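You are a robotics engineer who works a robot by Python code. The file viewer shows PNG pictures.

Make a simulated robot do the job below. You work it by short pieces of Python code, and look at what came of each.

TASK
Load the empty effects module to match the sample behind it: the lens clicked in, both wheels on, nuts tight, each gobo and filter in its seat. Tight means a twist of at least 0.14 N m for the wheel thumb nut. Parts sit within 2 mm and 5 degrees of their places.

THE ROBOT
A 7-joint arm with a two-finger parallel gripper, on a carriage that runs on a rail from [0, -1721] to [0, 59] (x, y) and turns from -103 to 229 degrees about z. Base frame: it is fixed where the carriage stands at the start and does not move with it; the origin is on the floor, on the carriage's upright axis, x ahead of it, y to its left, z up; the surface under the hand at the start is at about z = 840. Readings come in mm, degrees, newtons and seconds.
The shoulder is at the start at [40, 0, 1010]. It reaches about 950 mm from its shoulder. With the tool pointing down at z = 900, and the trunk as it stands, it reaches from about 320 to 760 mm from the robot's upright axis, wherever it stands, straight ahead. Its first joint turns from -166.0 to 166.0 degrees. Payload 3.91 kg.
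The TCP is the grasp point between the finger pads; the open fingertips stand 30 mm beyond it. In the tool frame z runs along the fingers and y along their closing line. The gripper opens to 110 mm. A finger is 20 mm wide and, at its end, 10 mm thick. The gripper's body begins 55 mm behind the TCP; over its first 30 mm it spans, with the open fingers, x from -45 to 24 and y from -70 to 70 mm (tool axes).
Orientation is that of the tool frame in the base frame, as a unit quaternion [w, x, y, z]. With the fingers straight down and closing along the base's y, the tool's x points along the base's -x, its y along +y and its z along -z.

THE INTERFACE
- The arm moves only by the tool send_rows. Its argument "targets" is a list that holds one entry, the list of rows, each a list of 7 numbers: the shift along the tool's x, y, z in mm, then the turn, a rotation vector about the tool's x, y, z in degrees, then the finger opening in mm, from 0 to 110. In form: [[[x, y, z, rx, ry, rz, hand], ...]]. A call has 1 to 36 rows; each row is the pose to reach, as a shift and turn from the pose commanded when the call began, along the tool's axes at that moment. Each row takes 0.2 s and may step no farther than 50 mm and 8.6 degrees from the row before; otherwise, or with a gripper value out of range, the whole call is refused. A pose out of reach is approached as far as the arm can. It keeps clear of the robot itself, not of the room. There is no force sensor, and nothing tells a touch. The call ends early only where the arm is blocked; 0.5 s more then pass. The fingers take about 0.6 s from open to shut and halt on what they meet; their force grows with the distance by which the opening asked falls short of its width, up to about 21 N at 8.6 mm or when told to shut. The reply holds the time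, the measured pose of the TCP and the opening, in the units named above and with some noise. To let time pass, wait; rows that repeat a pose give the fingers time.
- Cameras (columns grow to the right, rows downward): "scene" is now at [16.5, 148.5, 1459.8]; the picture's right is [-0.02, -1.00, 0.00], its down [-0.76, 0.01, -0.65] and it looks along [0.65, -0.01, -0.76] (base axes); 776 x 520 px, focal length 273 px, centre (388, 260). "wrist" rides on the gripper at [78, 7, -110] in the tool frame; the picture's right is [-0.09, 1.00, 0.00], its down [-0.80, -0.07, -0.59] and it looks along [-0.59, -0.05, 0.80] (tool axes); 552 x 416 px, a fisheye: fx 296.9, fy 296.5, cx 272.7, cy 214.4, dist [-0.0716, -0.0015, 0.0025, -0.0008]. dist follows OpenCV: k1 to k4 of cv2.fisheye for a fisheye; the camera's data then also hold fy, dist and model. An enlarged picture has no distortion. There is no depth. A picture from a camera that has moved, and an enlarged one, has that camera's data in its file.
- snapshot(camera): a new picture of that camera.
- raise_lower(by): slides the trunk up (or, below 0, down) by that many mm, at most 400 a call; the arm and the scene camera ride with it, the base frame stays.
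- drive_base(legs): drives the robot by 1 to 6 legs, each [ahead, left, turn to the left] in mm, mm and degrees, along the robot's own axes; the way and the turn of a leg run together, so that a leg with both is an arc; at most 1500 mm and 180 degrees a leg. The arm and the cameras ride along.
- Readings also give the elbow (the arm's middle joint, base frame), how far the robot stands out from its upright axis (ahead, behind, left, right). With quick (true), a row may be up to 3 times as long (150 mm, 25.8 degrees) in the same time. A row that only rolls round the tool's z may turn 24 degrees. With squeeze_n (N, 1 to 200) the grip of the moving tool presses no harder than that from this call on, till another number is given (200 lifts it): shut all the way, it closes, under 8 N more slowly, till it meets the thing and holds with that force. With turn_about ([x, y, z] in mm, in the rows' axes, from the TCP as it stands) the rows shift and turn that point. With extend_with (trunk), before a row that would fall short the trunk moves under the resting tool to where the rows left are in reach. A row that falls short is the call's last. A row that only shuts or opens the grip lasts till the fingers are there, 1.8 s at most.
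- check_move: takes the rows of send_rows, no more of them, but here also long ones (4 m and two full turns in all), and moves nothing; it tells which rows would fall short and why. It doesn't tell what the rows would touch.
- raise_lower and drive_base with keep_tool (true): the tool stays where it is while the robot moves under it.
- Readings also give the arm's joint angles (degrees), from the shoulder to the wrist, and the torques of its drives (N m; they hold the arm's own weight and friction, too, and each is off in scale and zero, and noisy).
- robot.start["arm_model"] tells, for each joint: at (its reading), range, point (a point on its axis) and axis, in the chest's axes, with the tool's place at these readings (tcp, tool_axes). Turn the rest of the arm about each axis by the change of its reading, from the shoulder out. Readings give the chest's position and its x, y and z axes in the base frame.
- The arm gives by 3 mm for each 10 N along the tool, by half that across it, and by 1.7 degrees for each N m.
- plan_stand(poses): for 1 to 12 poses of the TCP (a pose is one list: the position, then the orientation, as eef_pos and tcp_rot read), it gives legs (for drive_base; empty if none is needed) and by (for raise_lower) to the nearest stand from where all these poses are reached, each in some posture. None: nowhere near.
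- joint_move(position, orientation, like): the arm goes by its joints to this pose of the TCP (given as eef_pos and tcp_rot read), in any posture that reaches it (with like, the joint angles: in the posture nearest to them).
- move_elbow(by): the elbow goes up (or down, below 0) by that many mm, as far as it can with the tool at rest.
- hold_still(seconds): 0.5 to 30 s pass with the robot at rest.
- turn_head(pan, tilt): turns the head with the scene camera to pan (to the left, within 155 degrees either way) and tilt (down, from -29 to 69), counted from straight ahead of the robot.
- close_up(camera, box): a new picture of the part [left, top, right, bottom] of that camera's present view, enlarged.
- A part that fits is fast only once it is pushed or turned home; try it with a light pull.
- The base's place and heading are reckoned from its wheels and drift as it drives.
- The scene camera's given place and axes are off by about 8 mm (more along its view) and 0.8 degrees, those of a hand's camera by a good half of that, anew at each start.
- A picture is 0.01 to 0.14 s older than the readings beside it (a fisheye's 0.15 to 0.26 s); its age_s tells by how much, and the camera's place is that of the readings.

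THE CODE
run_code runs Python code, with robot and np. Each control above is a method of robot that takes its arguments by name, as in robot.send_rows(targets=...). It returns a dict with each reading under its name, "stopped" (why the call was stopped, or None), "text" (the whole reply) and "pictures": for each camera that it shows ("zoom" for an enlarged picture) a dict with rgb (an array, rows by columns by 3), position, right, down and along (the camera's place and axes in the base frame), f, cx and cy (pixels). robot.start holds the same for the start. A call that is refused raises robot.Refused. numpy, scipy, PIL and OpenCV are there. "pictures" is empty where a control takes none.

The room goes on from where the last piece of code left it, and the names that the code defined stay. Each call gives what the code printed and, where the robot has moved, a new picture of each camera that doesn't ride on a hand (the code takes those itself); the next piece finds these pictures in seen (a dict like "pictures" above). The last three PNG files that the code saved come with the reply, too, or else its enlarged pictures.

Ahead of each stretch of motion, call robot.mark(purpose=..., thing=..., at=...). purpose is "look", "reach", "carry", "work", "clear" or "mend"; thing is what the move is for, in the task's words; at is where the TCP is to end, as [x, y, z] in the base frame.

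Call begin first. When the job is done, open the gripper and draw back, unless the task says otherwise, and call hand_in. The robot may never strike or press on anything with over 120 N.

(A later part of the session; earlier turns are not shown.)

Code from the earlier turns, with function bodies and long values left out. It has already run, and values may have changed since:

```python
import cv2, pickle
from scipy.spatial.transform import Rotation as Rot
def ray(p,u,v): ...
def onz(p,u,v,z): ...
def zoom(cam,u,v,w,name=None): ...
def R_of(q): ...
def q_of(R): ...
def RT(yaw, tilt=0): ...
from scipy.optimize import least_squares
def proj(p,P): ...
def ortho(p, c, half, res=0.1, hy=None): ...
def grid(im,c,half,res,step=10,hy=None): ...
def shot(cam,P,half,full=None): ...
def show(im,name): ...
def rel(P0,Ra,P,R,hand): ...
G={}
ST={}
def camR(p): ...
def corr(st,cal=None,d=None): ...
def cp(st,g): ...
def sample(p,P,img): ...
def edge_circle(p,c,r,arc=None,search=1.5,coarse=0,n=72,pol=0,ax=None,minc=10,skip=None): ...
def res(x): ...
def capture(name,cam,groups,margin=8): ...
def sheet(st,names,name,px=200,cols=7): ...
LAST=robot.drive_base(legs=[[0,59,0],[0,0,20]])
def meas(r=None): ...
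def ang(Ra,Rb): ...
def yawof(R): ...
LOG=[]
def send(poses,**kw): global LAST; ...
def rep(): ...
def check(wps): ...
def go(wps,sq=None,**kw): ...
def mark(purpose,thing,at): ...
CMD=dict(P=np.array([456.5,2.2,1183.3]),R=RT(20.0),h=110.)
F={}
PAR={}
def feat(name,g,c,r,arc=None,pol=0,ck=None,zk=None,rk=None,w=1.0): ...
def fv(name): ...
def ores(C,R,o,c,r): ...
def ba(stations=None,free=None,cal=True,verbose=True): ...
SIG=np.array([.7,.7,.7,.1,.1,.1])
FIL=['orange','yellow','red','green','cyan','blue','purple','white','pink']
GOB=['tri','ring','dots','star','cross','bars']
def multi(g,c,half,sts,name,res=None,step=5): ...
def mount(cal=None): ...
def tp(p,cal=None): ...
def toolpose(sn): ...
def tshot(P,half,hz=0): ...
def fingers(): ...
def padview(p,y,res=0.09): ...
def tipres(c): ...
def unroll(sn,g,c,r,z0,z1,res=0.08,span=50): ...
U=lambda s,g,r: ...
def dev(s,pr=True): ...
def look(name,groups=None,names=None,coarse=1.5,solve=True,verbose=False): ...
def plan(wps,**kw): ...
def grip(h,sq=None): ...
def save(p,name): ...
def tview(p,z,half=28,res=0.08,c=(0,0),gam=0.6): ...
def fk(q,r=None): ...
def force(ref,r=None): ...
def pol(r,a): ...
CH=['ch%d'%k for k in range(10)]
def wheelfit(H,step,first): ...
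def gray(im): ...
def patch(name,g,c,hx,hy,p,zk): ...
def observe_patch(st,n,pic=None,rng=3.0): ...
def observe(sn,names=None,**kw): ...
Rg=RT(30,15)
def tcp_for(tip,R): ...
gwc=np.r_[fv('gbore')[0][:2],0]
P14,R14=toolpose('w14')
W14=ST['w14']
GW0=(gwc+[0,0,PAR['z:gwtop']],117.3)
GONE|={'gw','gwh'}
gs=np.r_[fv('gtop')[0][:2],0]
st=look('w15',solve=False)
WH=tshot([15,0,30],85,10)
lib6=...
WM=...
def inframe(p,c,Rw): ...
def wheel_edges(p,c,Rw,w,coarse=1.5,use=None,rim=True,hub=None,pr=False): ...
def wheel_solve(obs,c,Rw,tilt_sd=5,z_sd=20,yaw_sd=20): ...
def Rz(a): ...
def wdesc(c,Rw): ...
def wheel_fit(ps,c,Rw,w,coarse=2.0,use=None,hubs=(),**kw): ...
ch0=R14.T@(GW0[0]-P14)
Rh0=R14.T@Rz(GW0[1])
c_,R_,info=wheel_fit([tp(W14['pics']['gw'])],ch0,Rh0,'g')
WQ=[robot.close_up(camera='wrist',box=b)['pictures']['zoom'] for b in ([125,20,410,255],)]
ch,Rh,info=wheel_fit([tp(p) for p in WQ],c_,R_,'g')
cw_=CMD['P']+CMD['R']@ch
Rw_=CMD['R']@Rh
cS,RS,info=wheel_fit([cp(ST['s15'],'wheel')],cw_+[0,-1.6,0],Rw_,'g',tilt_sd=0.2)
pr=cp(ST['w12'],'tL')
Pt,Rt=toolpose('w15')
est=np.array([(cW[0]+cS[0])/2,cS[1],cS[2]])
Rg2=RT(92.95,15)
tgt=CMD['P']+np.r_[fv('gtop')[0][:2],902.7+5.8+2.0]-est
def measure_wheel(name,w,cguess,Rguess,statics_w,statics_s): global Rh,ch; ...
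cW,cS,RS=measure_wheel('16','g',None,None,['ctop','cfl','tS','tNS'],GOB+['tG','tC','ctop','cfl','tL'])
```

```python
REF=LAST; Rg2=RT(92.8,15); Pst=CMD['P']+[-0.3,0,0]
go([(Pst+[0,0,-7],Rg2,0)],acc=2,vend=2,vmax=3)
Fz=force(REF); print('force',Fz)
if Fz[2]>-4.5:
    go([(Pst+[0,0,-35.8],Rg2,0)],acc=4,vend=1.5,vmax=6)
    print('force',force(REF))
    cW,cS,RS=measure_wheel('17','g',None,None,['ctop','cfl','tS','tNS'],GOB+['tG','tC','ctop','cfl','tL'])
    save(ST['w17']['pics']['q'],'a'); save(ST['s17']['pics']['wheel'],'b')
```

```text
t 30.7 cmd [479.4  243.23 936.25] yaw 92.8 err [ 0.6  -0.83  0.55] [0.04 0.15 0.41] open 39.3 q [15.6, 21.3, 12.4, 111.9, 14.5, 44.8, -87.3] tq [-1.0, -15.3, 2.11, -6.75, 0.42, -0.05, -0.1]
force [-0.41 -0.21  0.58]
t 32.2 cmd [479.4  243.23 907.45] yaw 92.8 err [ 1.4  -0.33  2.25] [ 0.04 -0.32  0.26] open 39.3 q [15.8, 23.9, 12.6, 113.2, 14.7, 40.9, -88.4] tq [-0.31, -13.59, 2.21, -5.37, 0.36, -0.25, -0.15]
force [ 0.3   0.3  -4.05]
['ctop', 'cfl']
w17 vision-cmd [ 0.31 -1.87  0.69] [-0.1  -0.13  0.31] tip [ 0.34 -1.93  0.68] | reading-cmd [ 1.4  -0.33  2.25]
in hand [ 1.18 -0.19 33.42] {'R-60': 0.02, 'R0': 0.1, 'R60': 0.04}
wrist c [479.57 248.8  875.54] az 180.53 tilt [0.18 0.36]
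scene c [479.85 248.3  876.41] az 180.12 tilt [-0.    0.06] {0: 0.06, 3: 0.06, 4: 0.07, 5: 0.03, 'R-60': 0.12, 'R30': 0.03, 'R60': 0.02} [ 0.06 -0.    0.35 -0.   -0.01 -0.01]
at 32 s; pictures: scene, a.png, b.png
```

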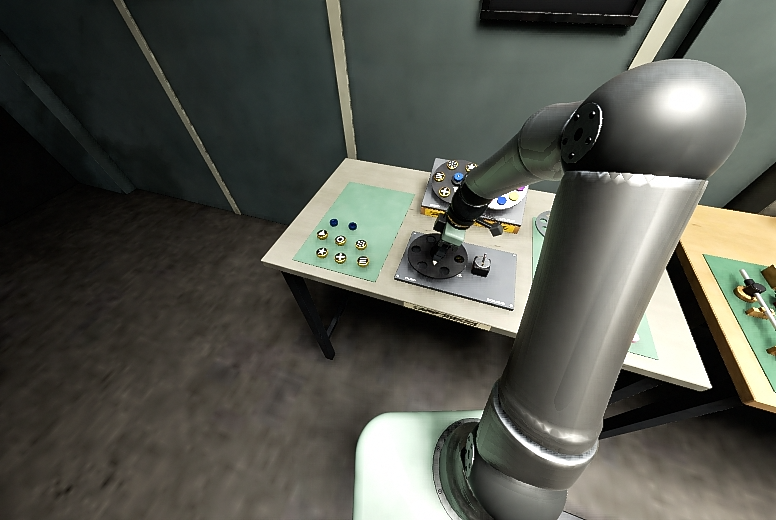

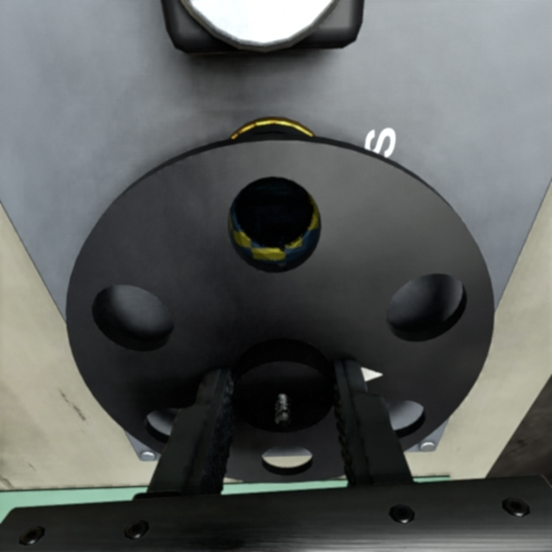

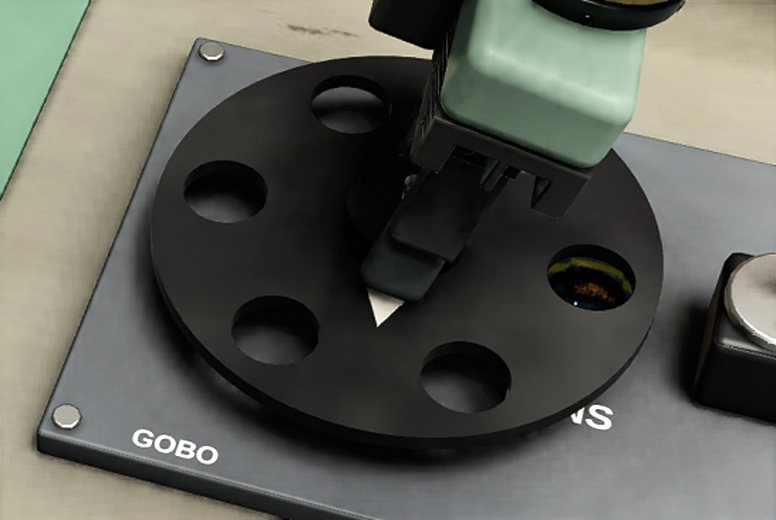

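```python
for k in ['w15','w16','w17','s15','s16','s17']: ST[k]['obs']={} if k[0]=='w' else ST[k]['obs']
GONE|={'gs','lensin'}
gwi=np.array([479.7,248.25,876.1]); G['gi']=(gwi,88)
for k in range(6): feat('gi%d'%k,'gi',gwi+pol(60,180.1+30+60*k),13.8,pol=-1,arc=(120,240),zk='gitop',rk='gh'); G['gi%d'%k]=(fv('gi%d'%k)[0],19); F['gi%d'%k]['g']='gi%d'%k
GI=['gi%d'%k for k in range(6)]
mark('clear','gobo wheel',CMD['P']+[0,0,50])
grip(54)
N=fv('nut1')[0]; print(N,fv('nut2')[0])
Rn=RT(125)
go([(CMD['P']+[0,0,50],Rg2,54),([495,320,975],RT(102,9),50)],blend=25,vend=10)
look('w18')
mark('reach','thumb nut',[N[0],N[1],873.5])
go([([N[0]-6,N[1]-12,935],RT(122),42),([N[0],N[1]+1,892],Rn,42)],blend=40,vend=3)
look('w19'); save(ST['w19']['full'],'w')
capture('s19','scene',[g for g in G if g not in GONE]); print(observe('s19',GI+FIL+CH+['tG','tC','ctop','cfl','cbore']))
```

```text
t 32.8 cmd [479.4  243.23 907.45] yaw 92.8 err [ 3.1  -1.53  3.45] [ 0.04 -0.32  0.26] open 54.0 q [15.8, 23.9, 12.6, 113.2, 14.6, 40.8, -88.4] tq [-0.83, -12.46, 2.0, -3.77, 0.16, 0.43, -0.13]
[534.86 597.9  853.5 ] [537.93 532.53 853.5 ]
t 34.5 cmd [495. 320. 975.] yaw 102.0 err [-1.1 -1.6  0.4] [-0.1  -0.08  0.21] open 50.4 q [5.3, 24.4, 13.0, 98.9, 4.1, 55.0, -77.8] tq [-0.9, -15.91, 2.28, -6.46, 0.33, -0.16, -0.11]
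['dots']
{'dots': 0.08}
w18 vision-cmd [-0.42 -1.24 -0.8 ] [-0.13 -0.02 -0.02] tip [-0.41 -1.3  -0.81] | reading-cmd [-1.1 -1.6  0.4]
t 37.3 cmd [534.86 598.9  892.  ] yaw 125.0 err [ 0.34 -1.7   1.  ] [-0.2   0.11 -0.18] open 42.3 q [-22.7, 66.9, 13.2, 34.3, -12.3, 79.9, -74.6] tq [-0.38, -25.77, 2.19, -7.2, 0.13, -0.11, -0.07]
['ring', 'dots', 'star', 'cross', 'bars', 'nut1']
{'ring': 0.09, 'dots': 0.31, 'star': 0.05, 'cross': 0.08, 'bars': 0.25, 'nut1': 0.03}
w19 vision-cmd [ 0.07 -1.   -0.34] [-0.13  0.23 -0.19] tip [-0.05 -1.07 -0.34] | reading-cmd [ 0.34 -1.7   1.  ]
['orange', 'yellow', 'red', 'green', 'cyan', 'blue', 'purple', 'white', 'pink', 'ch0', 'ch1', 'ch2', 'ch3', 'ch4', 'ch5', 'ch6', 'ch7', 'ch8', 'ch9', 'ctop', 'cfl', 'cbore', 'tC']
at 37 s; pictures: scene, w.png
```

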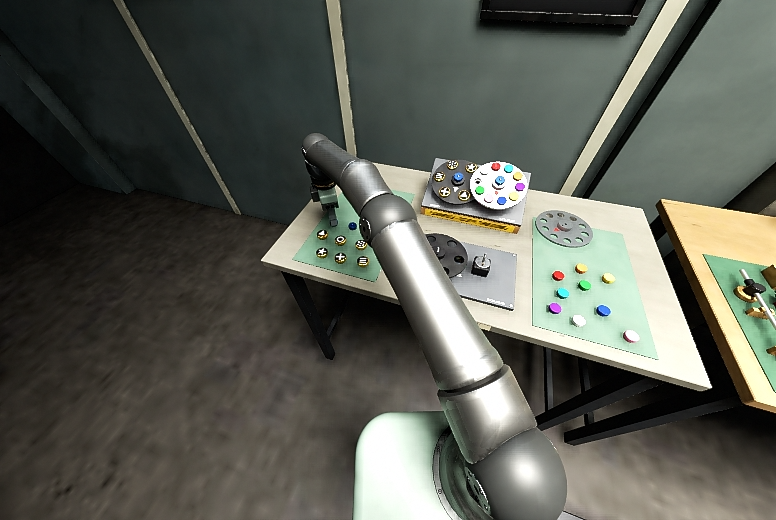

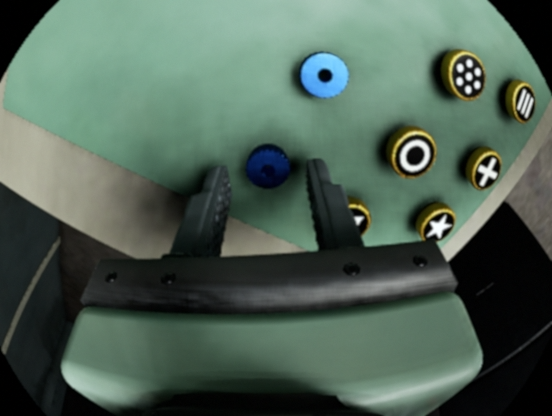

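```python
ST['w18']['obs']={}
ba(); print(mount()[0]); eT=dev('w19')[2]
for n in ['nut1','gtop','ring','dots']: print(n,*fv(n))
NH0=tshot([0,0,38],20,5); Pt,Rt=toolpose('w19')
print('nut in tool',Rt.T@(fv('nut1')[0]-Pt))
show(tview(NH0,Pt[2]-PAR['z:nut'],18,0.06),'a')
```

```text
scene [-1.98  4.91 12.64 -0.27 -0.62  0.69] wrist [ 1.21  1.23 -7.52  0.26  0.45 -0.08] +- [0.26 0.31 0.74 0.04 0.06 0.07]
w12 7 d [ 0.85 -1.57 -0.05 -0.11 -0.05 -0.13] rms 0.07 {}
w13 6 d [-2.03  0.12 -0.67 -0.23  0.01 -0.01] rms 0.09 {}
w14 3 d [-0.18 -0.24 -1.12  0.01 -0.01  0.  ] rms 0.06 {}
s15 10 d [-0.03  0.04  0.13 -0.   -0.   -0.  ] rms 0.07 {}
s16 10 d [ 0.04  0.06  0.04  0.   -0.   -0.01] rms 0.06 {}
s17 10 d [-0.03 -0.05  0.2  -0.01 -0.   -0.  ] rms 0.08 {}
w19 6 d [-1.07  1.13 -0.46 -0.03  0.03  0.07] rms 0.13 {'dots': 0.3}
s19 23 d [ 0.13  0.18 -0.17  0.02 -0.02  0.01] rms 0.10 {}
[  81.38    8.31 -116.78]
w19 vision-cmd [-0.3  -1.22 -0.46] [-0.11  0.21 -0.19] tip [-0.41 -1.28 -0.46] | reading-cmd [ 0.34 -1.7   1.  ]
nut1 [534.78 597.52 853.88] 12.598382259791332
gtop [479.59 247.87 903.14] 1.9722110557343717
ring [464.42 539.25 858.13] 14.72250046978846
dots [467.09 472.8  858.13] 14.72250046978846
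nut in tool [ 0.28 -0.24 37.67]
at 37 s; pictures: a.png
```

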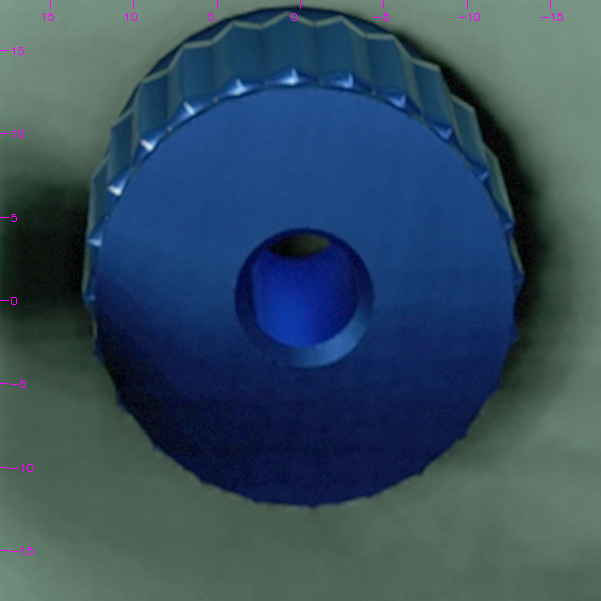

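```python
N=fv('nut1')[0]
go([(np.r_[N[:2]-eT[:2],874.3],Rn,42)],vend=3)
grip(0)
look('w20',['ring','cross','star','nut2'],['ring','cross','star','nut2'])
NH=tshot([0,0,20],18,5); Pt,Rt=toolpose('w20'); zn=Pt[2]-PAR['z:nut']
def nut_in_hand(zn,guess=(0,0)):
    p=tshot([0,0,zn],16,3); out=[]
    for r,arc in [(4.15,None),(12.6,(-50,50))]:
        e=edge_circle(tp(p),(guess[0],guess[1],zn),r,arc,0.5,1.5,minc=3)
        if e: print('  r %.2f c'%e['r'],e['c'],'sd %.2f frac %.2f'%(e['sd'],e['frac'])); out.append(e)
    return p,out
p,o=nut_in_hand(zn); show(tview(p,zn,18,0.06),'a')
GONE|={'nut1'}
gs=np.r_[fv('gtop')[0][:2],0]
mark('carry','thumb nut',gs+[0,0,935])
go([([N[0]-3,N[1]-6,935],Rn,0),(gs+[3,20,965],RT(176),0),(gs+[0,1.5,944],RT(182),0)],blend=40,vend=3)
look('w21'); save(ST['w21']['full'],'w')
```

```text
t 38.1 cmd [535.18 598.79 874.3 ] yaw 125.0 err [-0.58 -2.19  1.5 ] [-0.2   0.11 -0.18] open 42.3 q [-22.6, 67.5, 13.2, 35.7, -12.4, 77.8, -74.4] tq [-0.48, -25.54, 2.2, -7.15, 0.11, -0.12, -0.07]
t 38.6 cmd [535.18 598.79 874.3 ] yaw 125.0 err [-0.48 -2.19  1.3 ] [-0.2   0.11 -0.18] open 24.1 q [-22.6, 67.5, 13.2, 35.7, -12.4, 77.8, -74.4] tq [-0.75, -25.76, 2.34, -7.15, 0.13, -0.11, -0.1]
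['ring', 'cross', 'star']
{'ring': 0.08, 'cross': 0.08, 'star': 0.02}
w20 vision-cmd [-0.87 -1.2  -0.37] [-0.16  0.14 -0.14] tip [-0.94 -1.28 -0.37] | reading-cmd [-0.48 -2.19  1.3 ]
  r 4.20 c [-0.19  0.08 20.05] sd 0.02 frac 0.83
  r 12.70 c [-0.06  0.1  20.05] sd 0.03 frac 0.96
t 42.0 cmd [479.59 249.37 944.  ] yaw -178.0 err [-0.09 -1.57  0.6 ] [ 0.   -0.11  0.06] open 24.1 q [18.8, 23.3, 25.1, 108.0, -12.6, 51.3, -149.6] tq [-0.48, -14.21, 3.02, -6.56, 0.22, 0.03, -0.15]
['ring', 'dots', 'star', 'cross', 'bars', 'ctop', 'cfl', 'tC']
{'ring': 0.15, 'dots': 0.07, 'star': 0.1, 'cross': 0.09, 'bars': 0.09, 'ctop': 0.13, 'cfl': 0.16, 'tC': 0.04, 'cyan': 0.23}
w21 vision-cmd [-0.46 -1.52  0.17] [ 0.06 -0.14 -0.5 ] tip [-0.39 -1.49  0.17] | reading-cmd [-0.09 -1.57  0.6 ]
at 42 s; pictures: scene, a.png, w.png
```

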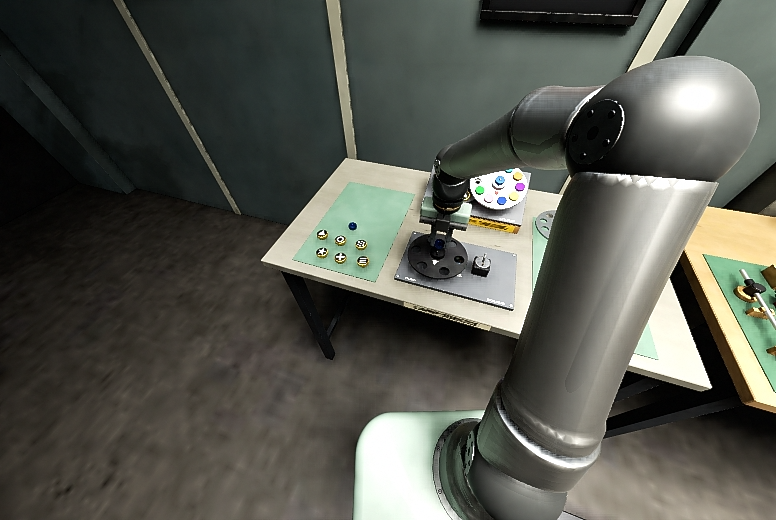

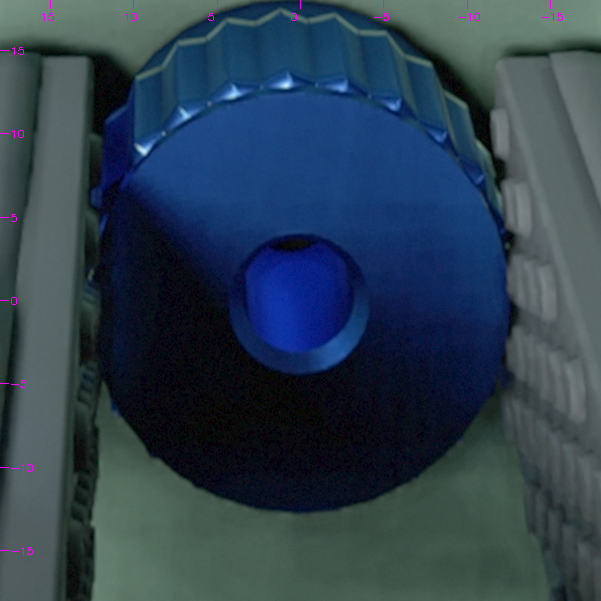

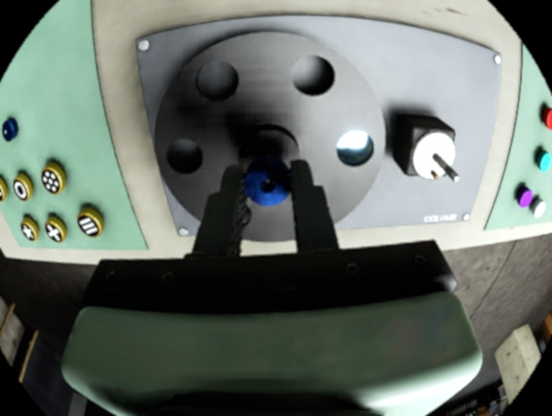

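```python
for n in GI: F[n]['pol']=0; F[n]['arc']=None
for s in ['w21','s19']: print(observe(s,GI,coarse=1.0,search=0.5,verbose=True,minfrac=0.5))
for s in ['s17']:
    for n in GI: ST[s]['pics'][n]=ST[s]['pics']['wheel']
    print(observe(s,['gi0','gi2','gi4','gi5','gi1'],coarse=1.0,search=0.5,minfrac=0.5))
ST['w21']['obs'].pop('cyan',None); ST['w19']['obs'].pop('dots',None)
print(observe('w21',FIL+['nut2'],coarse=1.0))
ss=capture('s21','scene',[g for g in G if g not in GONE]); print(observe('s21',GOB+GI+['tG','tC','ctop','cfl','nut2'],coarse=1.0,search=0.5))
ba(); print(mount()[0]); eT=dev('w21')[2]
print(wheelfit(GI,60,30)); print(fv('gtop'),fv('ctop'))
Pt,Rt=toolpose('w21'); p,o=nut_in_hand(zn); print('nut top',Pt+Rt@o[0]['c'])
ss['pics']['n']=shot('scene',gs+[0,0,912],25,cp(ss,'full')); save(ss['pics']['n'],'a')
sheet(ST['w21'],GI+GOB,'b',cols=6)
```

```text
w21 gi0 BAD [1.18 0.89 0.  ] dr 0.11 sd 0.19 fr 0.23
w21 gi1 ok [-1.61 -1.    0.  ] dr 0.23 sd 0.05 fr 0.92
w21 gi2 ok [-1.04 -1.34  0.  ] dr 0.21 sd 0.03 fr 0.92
w21 gi3 ok [-0.48 -1.02  0.  ] dr 0.23 sd 0.04 fr 0.79
w21 gi4 ok [-0.45 -0.32  0.  ] dr 0.22 sd 0.04 fr 0.90
w21 gi5 BAD [-1.04  0.15  0.  ] dr 0.30 sd 0.03 fr 0.31
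['gi1', 'gi2', 'gi3', 'gi4']
s19 gi0 BAD [-0.14  0.07  0.  ] dr 0.26 sd 0.03 fr 0.42
s19 gi1 ok [-0.26 -0.68  0.  ] dr 0.17 sd 0.05 fr 0.94
s19 gi2 ok [ 0.17 -1.11  0.  ] dr 0.19 sd 0.03 fr 0.77
s19 gi3 ok [ 0.82 -0.91  0.  ] dr 0.18 sd 0.04 fr 0.73
['gi1', 'gi2', 'gi3']
['gi0', 'gi4', 'gi5', 'gi1']
['cyan']
['tri', 'ring', 'dots', 'star', 'cross', 'bars', 'gi0', 'gi1', 'gi5', 'ctop', 'cfl', 'nut2', 'tG', 'tC']
scene [-2.16  5.13 13.1  -0.26 -0.64  0.66] wrist [ 1.42  1.16 -6.84  0.24  0.42 -0.1 ] +- [0.22 0.3  0.6  0.04 0.05 0.06]
s15 10 d [-0.01  0.09  0.16 -0.   -0.    0.  ] rms 0.07 {}
s16 10 d [ 0.06  0.11  0.07  0.01 -0.   -0.  ] rms 0.06 {}
s17 14 d [-0.07 -0.04  0.25 -0.01  0.    0.02] rms 0.17 {'gi0': 0.32, 'gi1': 0.71}
w19 5 d [-1.57  1.24 -0.5  -0.04  0.04  0.05] rms 0.10 {}
s19 26 d [-0.03  0.19 -0.16  0.01 -0.01  0.  ] rms 0.09 {}
w20 3 d [-0.03 -0.67 -0.04 -0.01 -0.03 -0.02] rms 0.06 {}
w21 13 d [ 0.93  0.15  0.93 -0.03 -0.31  0.35] rms 0.08 {}
s21 14 d [ 0.25 -0.14  0.07 -0.01 -0.02 -0.01] rms 0.10 {'gi0': 0.29}
[  81.      8.48 -116.18]
w21 vision-cmd [ 0.24 -0.73  0.23] [ 0.02 -0.16 -0.44] tip [ 0.33 -0.72  0.23] | reading-cmd [-0.09 -1.57  0.6 ]
(array([479.47, 248.16, 876.52]), array([59.87, 60.  , 59.94, 60.  , 60.12, 60.  ]), array([179.81, 179.57, 179.59, 179.64, 179.69, 179.65]))
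(array([479.84, 248.41, 902.59]), np.float64(1.9814052202300059)) (array([479.93, 128.3 , 920.49]), np.float64(1.9814052202300059))
  r 4.04 c [-0.38 -0.12 20.05] sd 0.10 frac 0.85
  r 12.62 c [-0.14 -0.04 20.05] sd 0.03 frac 0.96
nut top [479.51 248.76 924.18]
at 42 s; pictures: a.png, b.png
```

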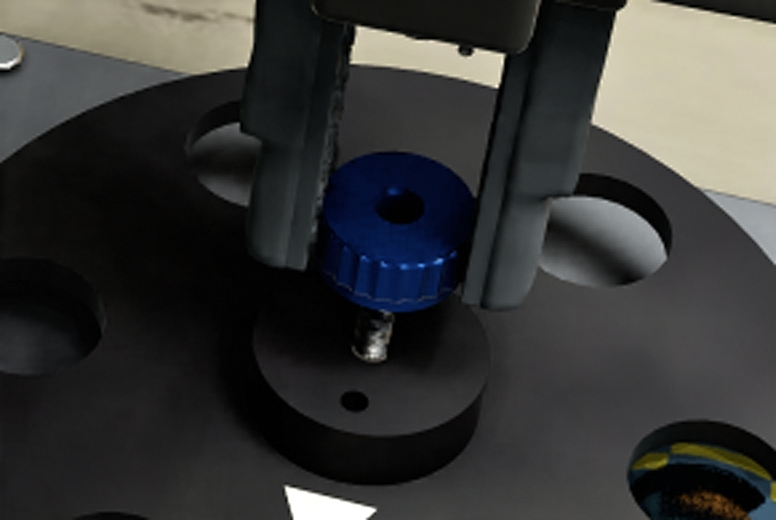

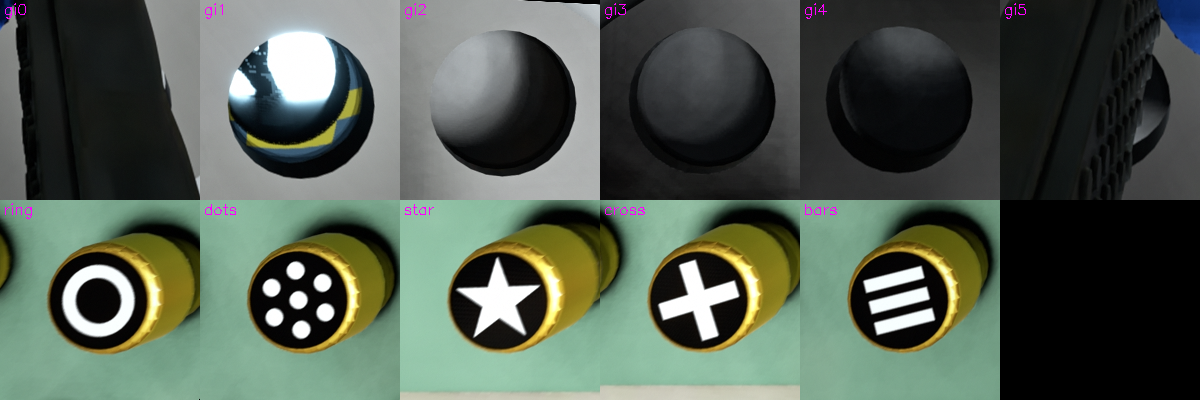

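```python
for n in GI: ST['s17']['obs'].pop(n,None)
ba(verbose=False); Pt,Rt=toolpose('w21'); eT=dev('w21')[2]
p,o=nut_in_hand(zn); cn=Pt+Rt@o[1]['c']; print('wrist nut',cn,'shaft',fv('gtop')[0])
for r,arc in [(12.6,(-50,50)),(4.15,None)]:
    e=edge_circle(cp(ST['s21'],'n'),cn,r,arc,0.6,1.5,minc=3); print('scene nut',e['c'],e['r'],e['sd'])
print(robot.check_move(targets=[[[0,0,0.07*k,0,0,23*k,0] for k in range(1,15)]])['text'])
print(robot.check_move(targets=[[[0,0,0,0,0,23*k,0] for k in range(1,15)]])['text'])
print(Rot.from_matrix(RT(182).T@RT(170)).as_rotvec(degrees=True))
```

```text
w21 vision-cmd [ 0.24 -0.78  0.25] [ 0.01 -0.16 -0.45] tip [ 0.32 -0.77  0.25] | reading-cmd [-0.09 -1.57  0.6 ]
  r 4.03 c [-0.38 -0.12 20.05] sd 0.10 frac 0.88
  r 12.61 c [-0.15 -0.03 20.05] sd 0.03 frac 0.96
wrist nut [479.74 248.63 924.2 ] shaft [479.84 248.4  902.59]
scene nut [479.45 247.97 924.2 ] 12.51590378472201 0.03635593138992455
scene nut [479.41 247.97 924.2 ] 4.120836732104592 0.04964674032827496
every row is in reach
every row is in reach
[ 0.  0. 12.]
at 42 s; pictures: scene, 710_zoom.png
```

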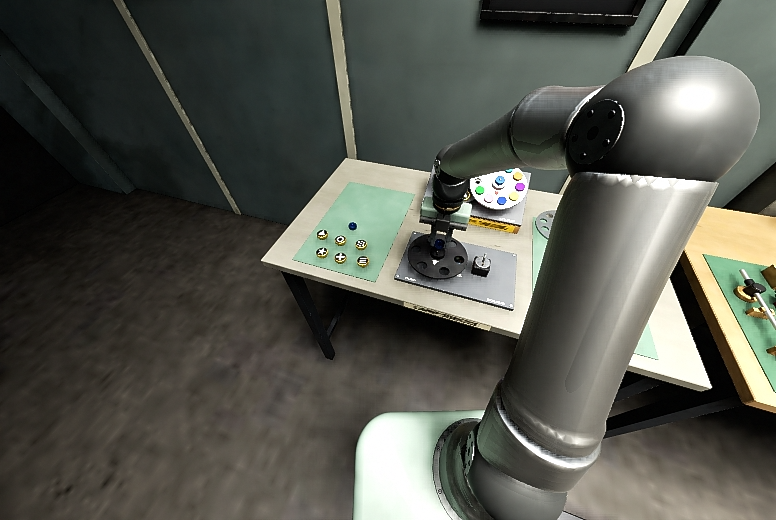

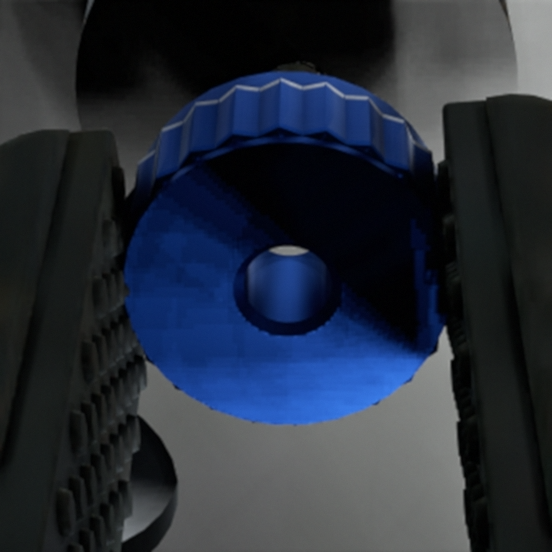

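```python
REF=LAST
def nut_scene(c,tag='n'):
    ss=capture('sn','scene',[]); ss['d']=ST['s21']['d']; ss['pics']['n']=shot('scene',c,25,cp(ss,'full')); p=cp(ss,'n'); del ST['sn']
    e=edge_circle(p,c,4.12,None,0.6,2.5,minc=3)
    if e is None: return p,None
    # height of the nut's top if it is on the shaft's axis
    d=e['c']-p['position']; t=(np.array(c[:2])-p['position'][:2])@d[:2]/(d[:2]@d[:2]); q=p['position']+t*d
    print('  scene: nut top on axis at z %.2f, side offset'%q[2],q[:2]-c[:2],'r %.2f sd %.2f'%(e['r'],e['sd'])); return p,q
go([(CMD['P']+[0.2,0.4,-12.5],RT(194),0)],acc=3,vend=1.5,vmax=4,wmax=6)
print('force',force(REF))
gs=np.r_[fv('gtop')[0][:2],0]
p,q=nut_scene(gs+[0,0,913]); save(p,'a')
look('w22',GI+['cs'],GI[1:5]+['ctop','cfl']); Pt,Rt=toolpose('w22'); p,o=nut_in_hand(zn); print('wrist nut',Pt+Rt@o[-1]['c'])
```

```text
t 43.1 cmd [479.79 249.77 931.5 ] yaw -166.0 err [-0.39 -1.97  0.7 ] [-0.11 -0.01 -0.11] open 24.1 q [20.5, 24.7, 27.4, 108.9, -14.7, 49.8, -159.4] tq [-0.64, -13.98, 3.16, -6.31, 0.07, 0.01, -0.13]
force [ 0.27 -0.22 -0.72]
  scene: nut top on axis at z 909.95, side offset [-0.    0.02] r 4.14 sd 0.05
['gi1', 'gi2', 'gi3', 'gi4']
{'gi1': 0.06, 'gi2': 0.04, 'gi3': 0.06, 'gi4': 0.05, 'ctop': 0.06, 'cfl': 0.1}
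w22 vision-cmd [-0.09 -1.21  0.36] [-0.04 -0.2  -1.53] tip [ 0.02 -1.24  0.36] | reading-cmd [-0.39 -1.97  0.7 ]
  r 4.16 c [-0.19 -0.06 20.05] sd 0.02 frac 0.94
  r 12.56 c [-0.19 -0.04 20.05] sd 0.03 frac 1.00
wrist nut [479.57 248.54 911.81]
at 43 s; pictures: scene, a.png
```

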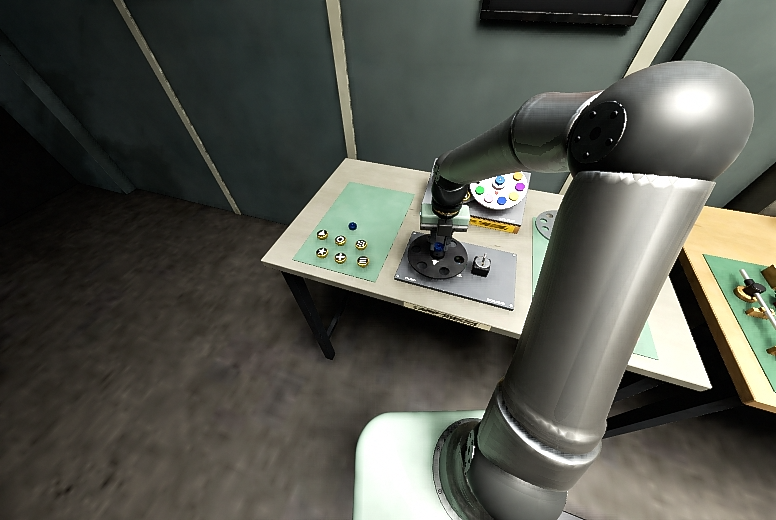

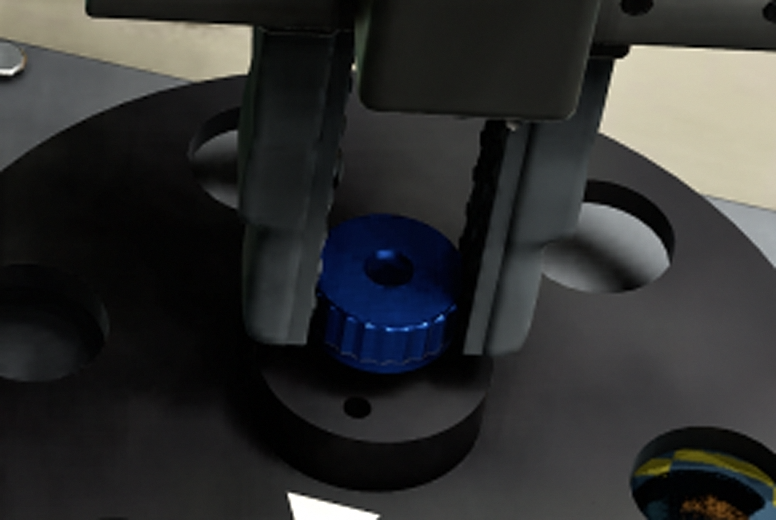

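```python
def scene_fix(name,extra=()):
    gr=[g for g in ['tG','tC','cs']+GOB+FIL+list(extra) if g not in GONE]
    ss=capture(name,'scene',gr); o=observe(name,[n for n in ['tG','tC','ctop','cfl']+GOB+FIL+list(extra) if n not in GONE and F[n]['g'] not in GONE],coarse=2.5)
    ba([name],free=[],cal=False,verbose=False); return ss
def nut_scene(c):
    ss=scene_fix('sn'); ss['pics']['n']=shot('scene',c,25,cp(ss,'full')); p=cp(ss,'n'); print('  scene cam',ss['full']['position'],ss['d'],len(ss['obs'])); del ST['sn']
    e=edge_circle(p,c,4.12,None,0.6,3.5,minc=3)
    if e is None: return p,None
    d=e['c']-p['position']; t=(np.array(c[:2])-p['position'][:2])@d[:2]/(d[:2]@d[:2]); q=p['position']+t*d
    print('  scene: nut top on axis at z %.2f, side offset'%q[2],q[:2]-c[:2],'r %.2f sd %.2f'%(e['r'],e['sd'])); return p,q
print(ST['s21']['full']['position'],ST['s21']['d'])
p,q=nut_scene(gs+[0,0,911.5])
show(grid(ortho(p,gs+[0,0,911.5],20,0.06),gs,20,0.06,5),'a')
```

```text
[ -35.4  204.  1459.4] [ 0.04 -0.08  0.05 -0.01 -0.    0.  ]
  scene cam [ -35.7  203.9 1459.4] [ 0.05 -0.04  0.17  0.   -0.    0.  ] 10
  scene: nut top on axis at z 910.06, side offset [-0.    0.04] r 4.13 sd 0.06
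at 43 s; pictures: a.png
```

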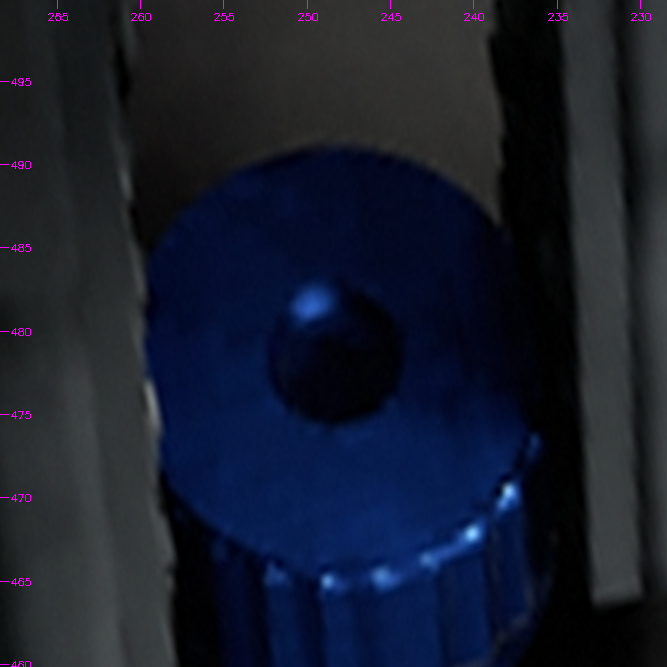

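```python
def nut_state(name,ref=None):
    look(name,GI+['cs','tL','tG','tC'],GI+['ctop','cfl','tL','tG','tC']); Pt,Rt=toolpose(name); p,o=nut_in_hand(zn); 
    if o: print('wrist nut',Pt+Rt@o[-1]['c'])
    if ref: print('force',force(ref))
    return p
go([(CMD['P']+[0.3,0,-3],RT(194),0)],acc=1.5,vend=1,vmax=1.5)
pw=nut_state('w23',REF); p,q=nut_scene(gs+[0,0,908.5]); save(p,'a'); save(pw,'b')
```

```text
t 44.1 cmd [480.09 249.77 928.5 ] yaw -166.0 err [-0.99 -1.77 -0.1 ] [-0.11 -0.01 -0.11] open 24.1 q [20.4, 25.0, 27.3, 109.0, -14.9, 49.4, -159.3] tq [-0.92, -14.4, 2.97, -5.85, 0.17, -0.09, -0.09]
['gi1', 'gi2', 'gi3', 'gi4', 'ctop', 'cfl']
{'gi1': 0.08, 'gi2': 0.04, 'gi3': 0.04, 'gi4': 0.03, 'ctop': 0.1, 'cfl': 0.13}
w23 vision-cmd [-0.46 -1.36 -0.03] [ 0.01 -0.21 -0.16] tip [-0.35 -1.36 -0.03] | reading-cmd [-0.99 -1.77 -0.1 ]
  r 4.15 c [-0.21 -0.07 20.05] sd 0.02 frac 0.88
  r 12.57 c [-0.19 -0.04 20.05] sd 0.04 frac 0.97
wrist nut [479.51 248.41 908.42]
force [ 0.27  0.21 -1.26]
  scene cam [ -35.4  204.  1459.4] [ 0.06  0.03  0.08  0.   -0.01  0.  ] 10
  scene: nut top on axis at z 907.07, side offset [-0.01  0.12] r 4.14 sd 0.05
at 44 s; pictures: scene, a.png, b.png
```

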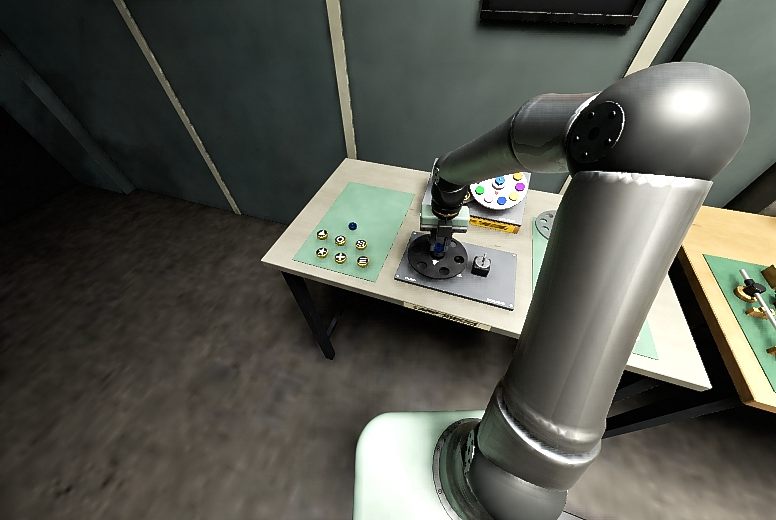

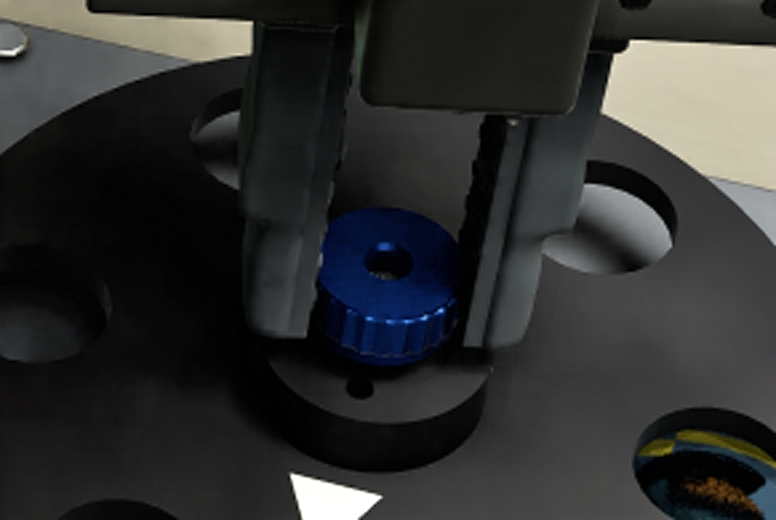

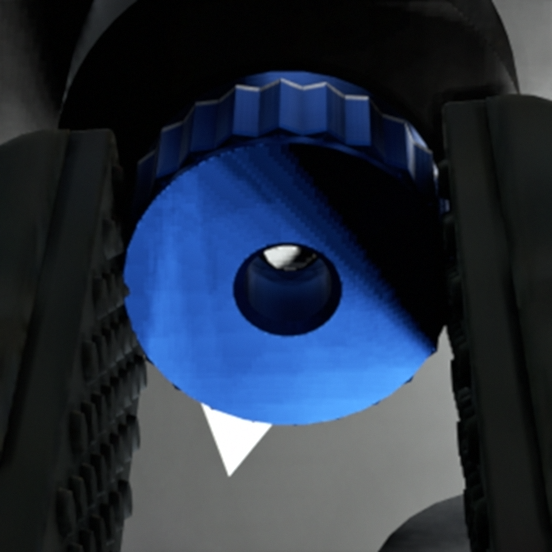

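```python
go([(CMD['P']+[0,0,-3.5],RT(194),0)],acc=1.5,vend=1,vmax=1.5)
pw=nut_state('w24',REF); p,q=nut_scene(gs+[0,0,905]); show(np.hstack([p['rgb'],cv2.resize(pw['rgb'],(520,520))]),'a')
```

```text
t 44.8 cmd [480.09 249.77 925.  ] yaw -166.0 err [ 0.71 -0.37  1.7 ] [-0.11 -0.01 -0.11] open 24.1 q [20.3, 25.3, 27.2, 109.0, -15.0, 49.2, -159.2] tq [-0.43, -12.99, 3.12, -6.45, 0.09, -0.79, -0.15]
['gi1', 'gi2', 'gi3', 'gi4', 'ctop', 'cfl']
{'gi1': 0.06, 'gi2': 0.03, 'gi3': 0.04, 'gi4': 0.03, 'ctop': 0.08, 'cfl': 0.14}
w24 vision-cmd [-0.16 -1.38  1.18] [-0.01 -0.12 -0.17] tip [-0.09 -1.38  1.18] | reading-cmd [ 0.71 -0.37  1.7 ]
  r 4.15 c [ 0.11 -0.04 20.05] sd 0.01 frac 0.86
  r 12.58 c [ 0.14  0.01 20.05] sd 0.05 frac 0.99
wrist nut [480.12 248.41 906.13]
force [ 3.07  1.48 -4.44]
  scene cam [ -36.   203.8 1459.5] [ 0.11 -0.01  0.09  0.   -0.01  0.01] 10
  scene: nut top on axis at z 905.75, side offset [-0.01  0.1 ] r 4.16 sd 0.07
at 45 s; pictures: scene, a.png
```

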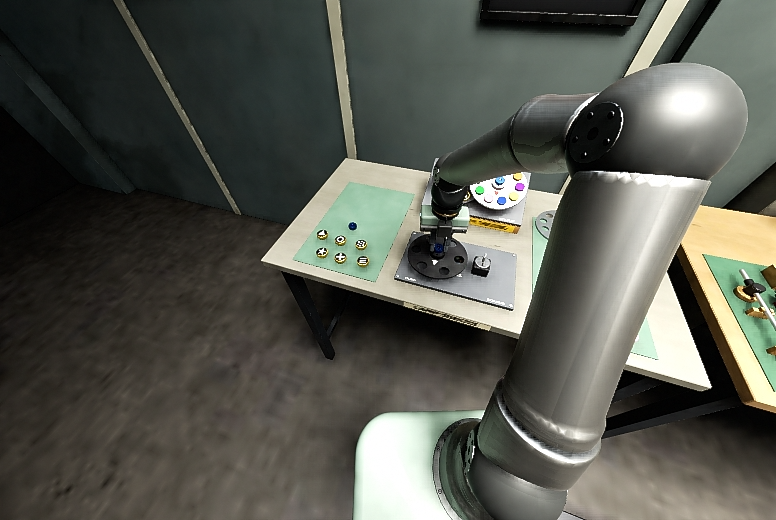

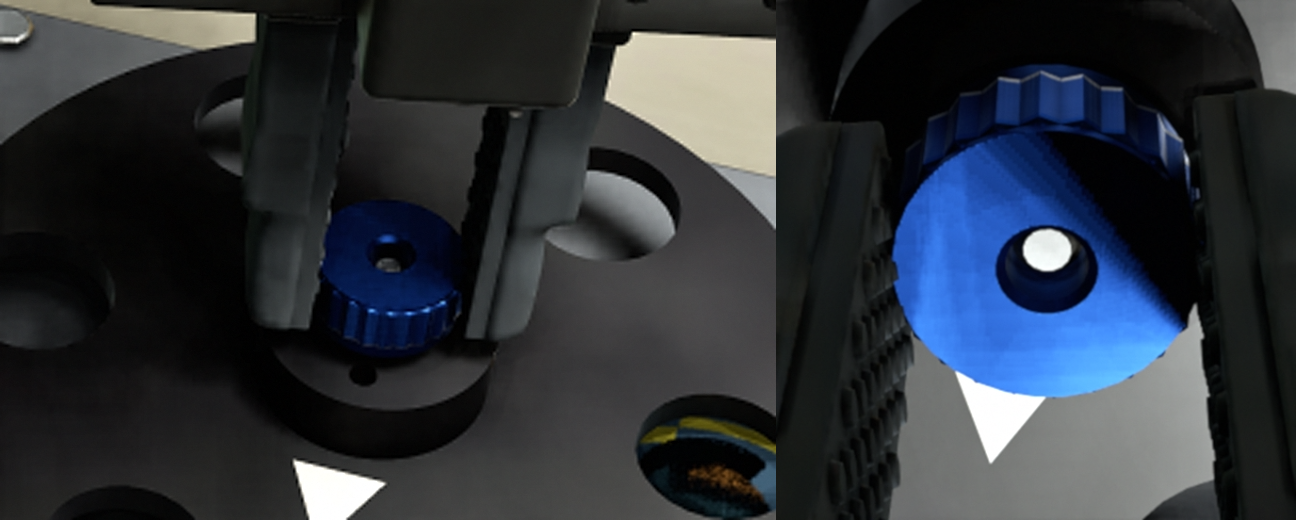

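```python
YAW=194.
def roll(deg,dz=0.,h=None,step=23.,first=12.,last=8.,dxy=(0,0),**kw):
    # deg>0: clockwise seen from above
    global YAW,LAST
    T=abs(deg)
    for N in range(1,40):
        k=np.arange(1,N+1); v=np.minimum(np.minimum(k*first,(N+1-k)*last),step)
        if v.sum()>=T: break
    s=np.cumsum(v)/v.sum(); h=CMD['h'] if h is None else h; d=np.array([dxy[0],dxy[1],dz],float)
    rows=[[float(x) for x in CMD['R'].T@(d*f)]+[0.,0.,float(deg*f),float(h)] for f in s]
    LAST=robot.send_rows(targets=[rows],**kw)
    YAW-=deg; CMD.update(P=CMD['P']+d,R=RT(YAW),h=h); LOG.append((dict(CMD),{k:v for k,v in LAST.items() if k!='pictures'}))
    if LAST['stopped']: print('STOPPED',LAST['stopped']); print(LAST['text']); raise RuntimeError('stopped')
    rep()
mark('work','thumb nut',CMD['P']+[0,0,-4])
try: roll(324,-0.7,dxy=(-0.2,0))
except robot.Refused as e: print('refused',e); roll(324)
pw=nut_state('w25',REF); p,q=nut_scene(gs+[0,0,905]); show(np.hstack([p['rgb'],cv2.resize(pw['rgb'],(520,520))]),'a')
```

```text
t 48.4 cmd [479.89 249.77 924.3 ] yaw -130.0 err [ 0.41 -0.67  1.5 ] [0.1  0.05 0.31] open 24.1 q [-35.7, 29.3, -43.1, 108.9, 25.4, 51.7, 129.9] tq [-0.96, -12.14, -1.91, -4.9, 0.19, -0.3, -0.1]
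[]
  r 4.13 c [ 0.12 -0.05 20.05] sd 0.01 frac 1.00
  r 12.50 c [ 0.05 -0.04 20.05] sd 0.02 frac 1.00
wrist nut [480.58 248.69 905.85]
force [ 1.51 -2.61 -2.07]
  scene cam [ -35.8  203.9 1459.6] [-0.07 -0.03 -0.07 -0.   -0.    0.  ] 16
at 48 s; pictures: scene, a.png
```

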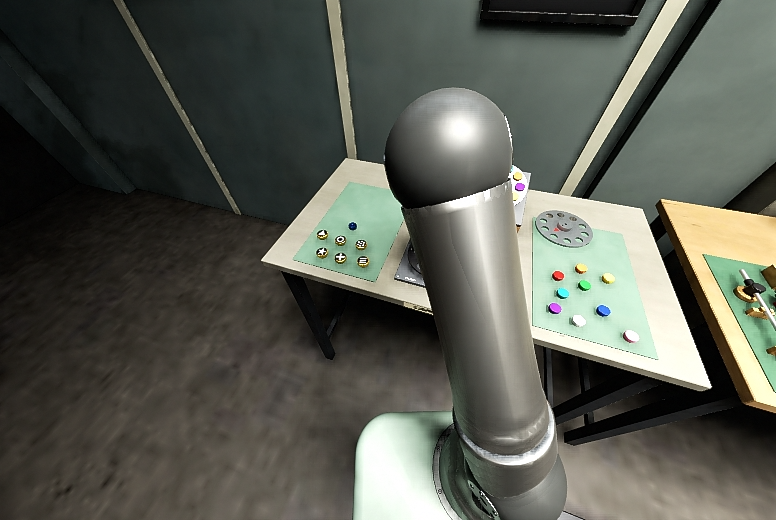

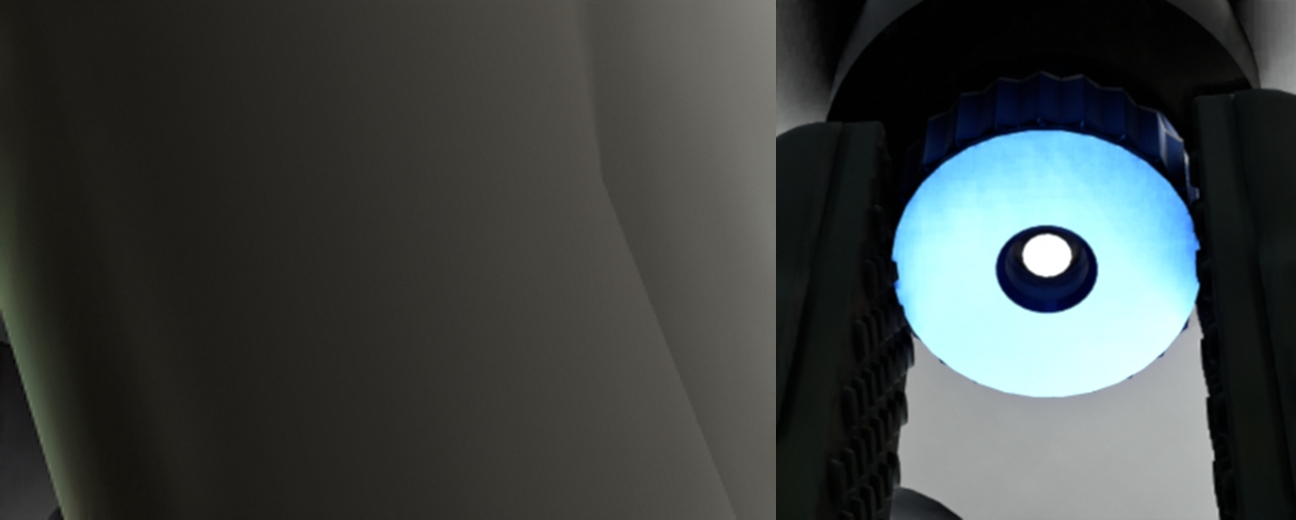

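```python
def nut_depth(zn_,p=None):
    p=p or tshot([0,0,zn_],16,3); q=tp(p)
    a=edge_circle(q,(0,0,zn_),4.14,None,0.5,2.5,minc=3); b=edge_circle(q,a['c']+[0.5,0,0],1.96,None,0.4,2.0,pol=-1,minc=3)
    u=(q['position']-a['c']); k=u[:2]/-u[2]; dep=(b['c'][:2]-a['c'][:2])@k/(k@k)
    print('  nut centre',a['c'],'r %.2f'%a['r'],'tip r %.2f'%b['r'],'tip below nut top %.2f'%dep); return p,dep
p,d0=nut_depth(zn,pw)
def rewind(to,z,xy=None):
    grip(36)
    dxy=(0,0) if xy is None else np.array(xy)-CMD['P'][:2]
    roll(YAW-to,z-CMD['P'][2],first=14,last=12,dxy=dxy)
    grip(0)
for i in range(2):
    rewind(194,924.3-0.5*i)
    roll(350,-1.0)
    p,d=nut_depth(zn+0.5); print('turned so far',324+350*(i+1))
save(p,'a')
```

```text
nut centre [ 0.12 -0.05 20.05] r 4.13 tip r 1.99 tip below nut top 2.25
t 48.9 cmd [479.89 249.77 924.3 ] yaw -130.0 err [ 0.61 -0.57  0.5 ] [0.1  0.05 0.31] open 36.3 q [-35.6, 29.5, -43.1, 109.0, 25.5, 51.5, 129.8] tq [-1.09, -14.36, -2.28, -6.07, 0.1, 0.01, -0.07]
t 52.3 cmd [479.89 249.77 924.3 ] yaw -166.0 err [-0.39 -0.47  1.  ] [ 0.01 -0.11  0.25] open 36.3 q [21.3, 25.6, 28.5, 109.2, -16.1, 48.9, -158.7] tq [-0.58, -14.11, 3.17, -5.67, 0.14, -0.08, -0.1]
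t 52.8 cmd [479.89 249.77 924.3 ] yaw -166.0 err [-0.49 -0.67  0.9 ] [ 0.01 -0.11  0.25] open 24.0 q [21.3, 25.6, 28.5, 109.2, -16.1, 48.9, -158.7] tq [-1.32, -14.73, 3.15, -6.06, 0.19, -0.11, -0.05]
t 56.6 cmd [479.89 249.77 923.3 ] yaw -156.0 err [ 0.31 -1.07  0.8 ] [ 0.02 -0.11 -0.1 ] open 24.0 q [-40.5, 31.9, -49.8, 109.2, 30.4, 52.9, 152.0] tq [-1.06, -13.74, -3.05, -5.84, 0.11, -0.07, -0.06]
  nut centre [-0.86 -0.14 20.55] r 4.19 tip r 2.02 tip below nut top 1.33
turned so far 674
t 57.1 cmd [479.89 249.77 923.3 ] yaw -156.0 err [ 0.41 -1.07  0.8 ] [-0.09 -0.14 -0.1 ] open 36.1 q [-40.5, 31.9, -49.8, 109.2, 30.4, 52.8, 152.1] tq [-0.52, -14.18, -2.56, -5.53, 0.14, -0.1, -0.15]
t 60.9 cmd [479.89 249.77 923.8 ] yaw -166.0 err [ 0.51 -0.57  0.6 ] [-0.23 -0.03  0.02] open 36.1 q [21.0, 25.7, 28.2, 109.1, -15.9, 49.0, -158.7] tq [-0.6, -14.25, 3.13, -6.2, 0.13, -0.02, -0.1]
t 61.4 cmd [479.89 249.77 923.8 ] yaw -166.0 err [ 0.51 -0.97  0.7 ] [-0.21 -0.14  0.14] open 23.9 q [21.0, 25.7, 28.1, 109.1, -15.9, 49.1, -158.8] tq [-1.37, -14.57, 3.59, -5.9, 0.31, -0.15, -0.04]
t 65.2 cmd [479.89 249.77 922.8 ] yaw -156.0 err [ 0.51 -1.07  0.8 ] [ 0.16 -0.2   0.01] open 23.9 q [-40.4, 32.0, -49.8, 109.3, 30.7, 52.7, 151.6] tq [-1.21, -13.56, -3.0, -5.77, 0.14, 0.05, -0.07]
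  nut centre [-0.74 -0.12 20.55] r 4.18 tip r 2.02 tip below nut top 0.35
turned so far 1024
at 65 s; pictures: scene, a.png
```

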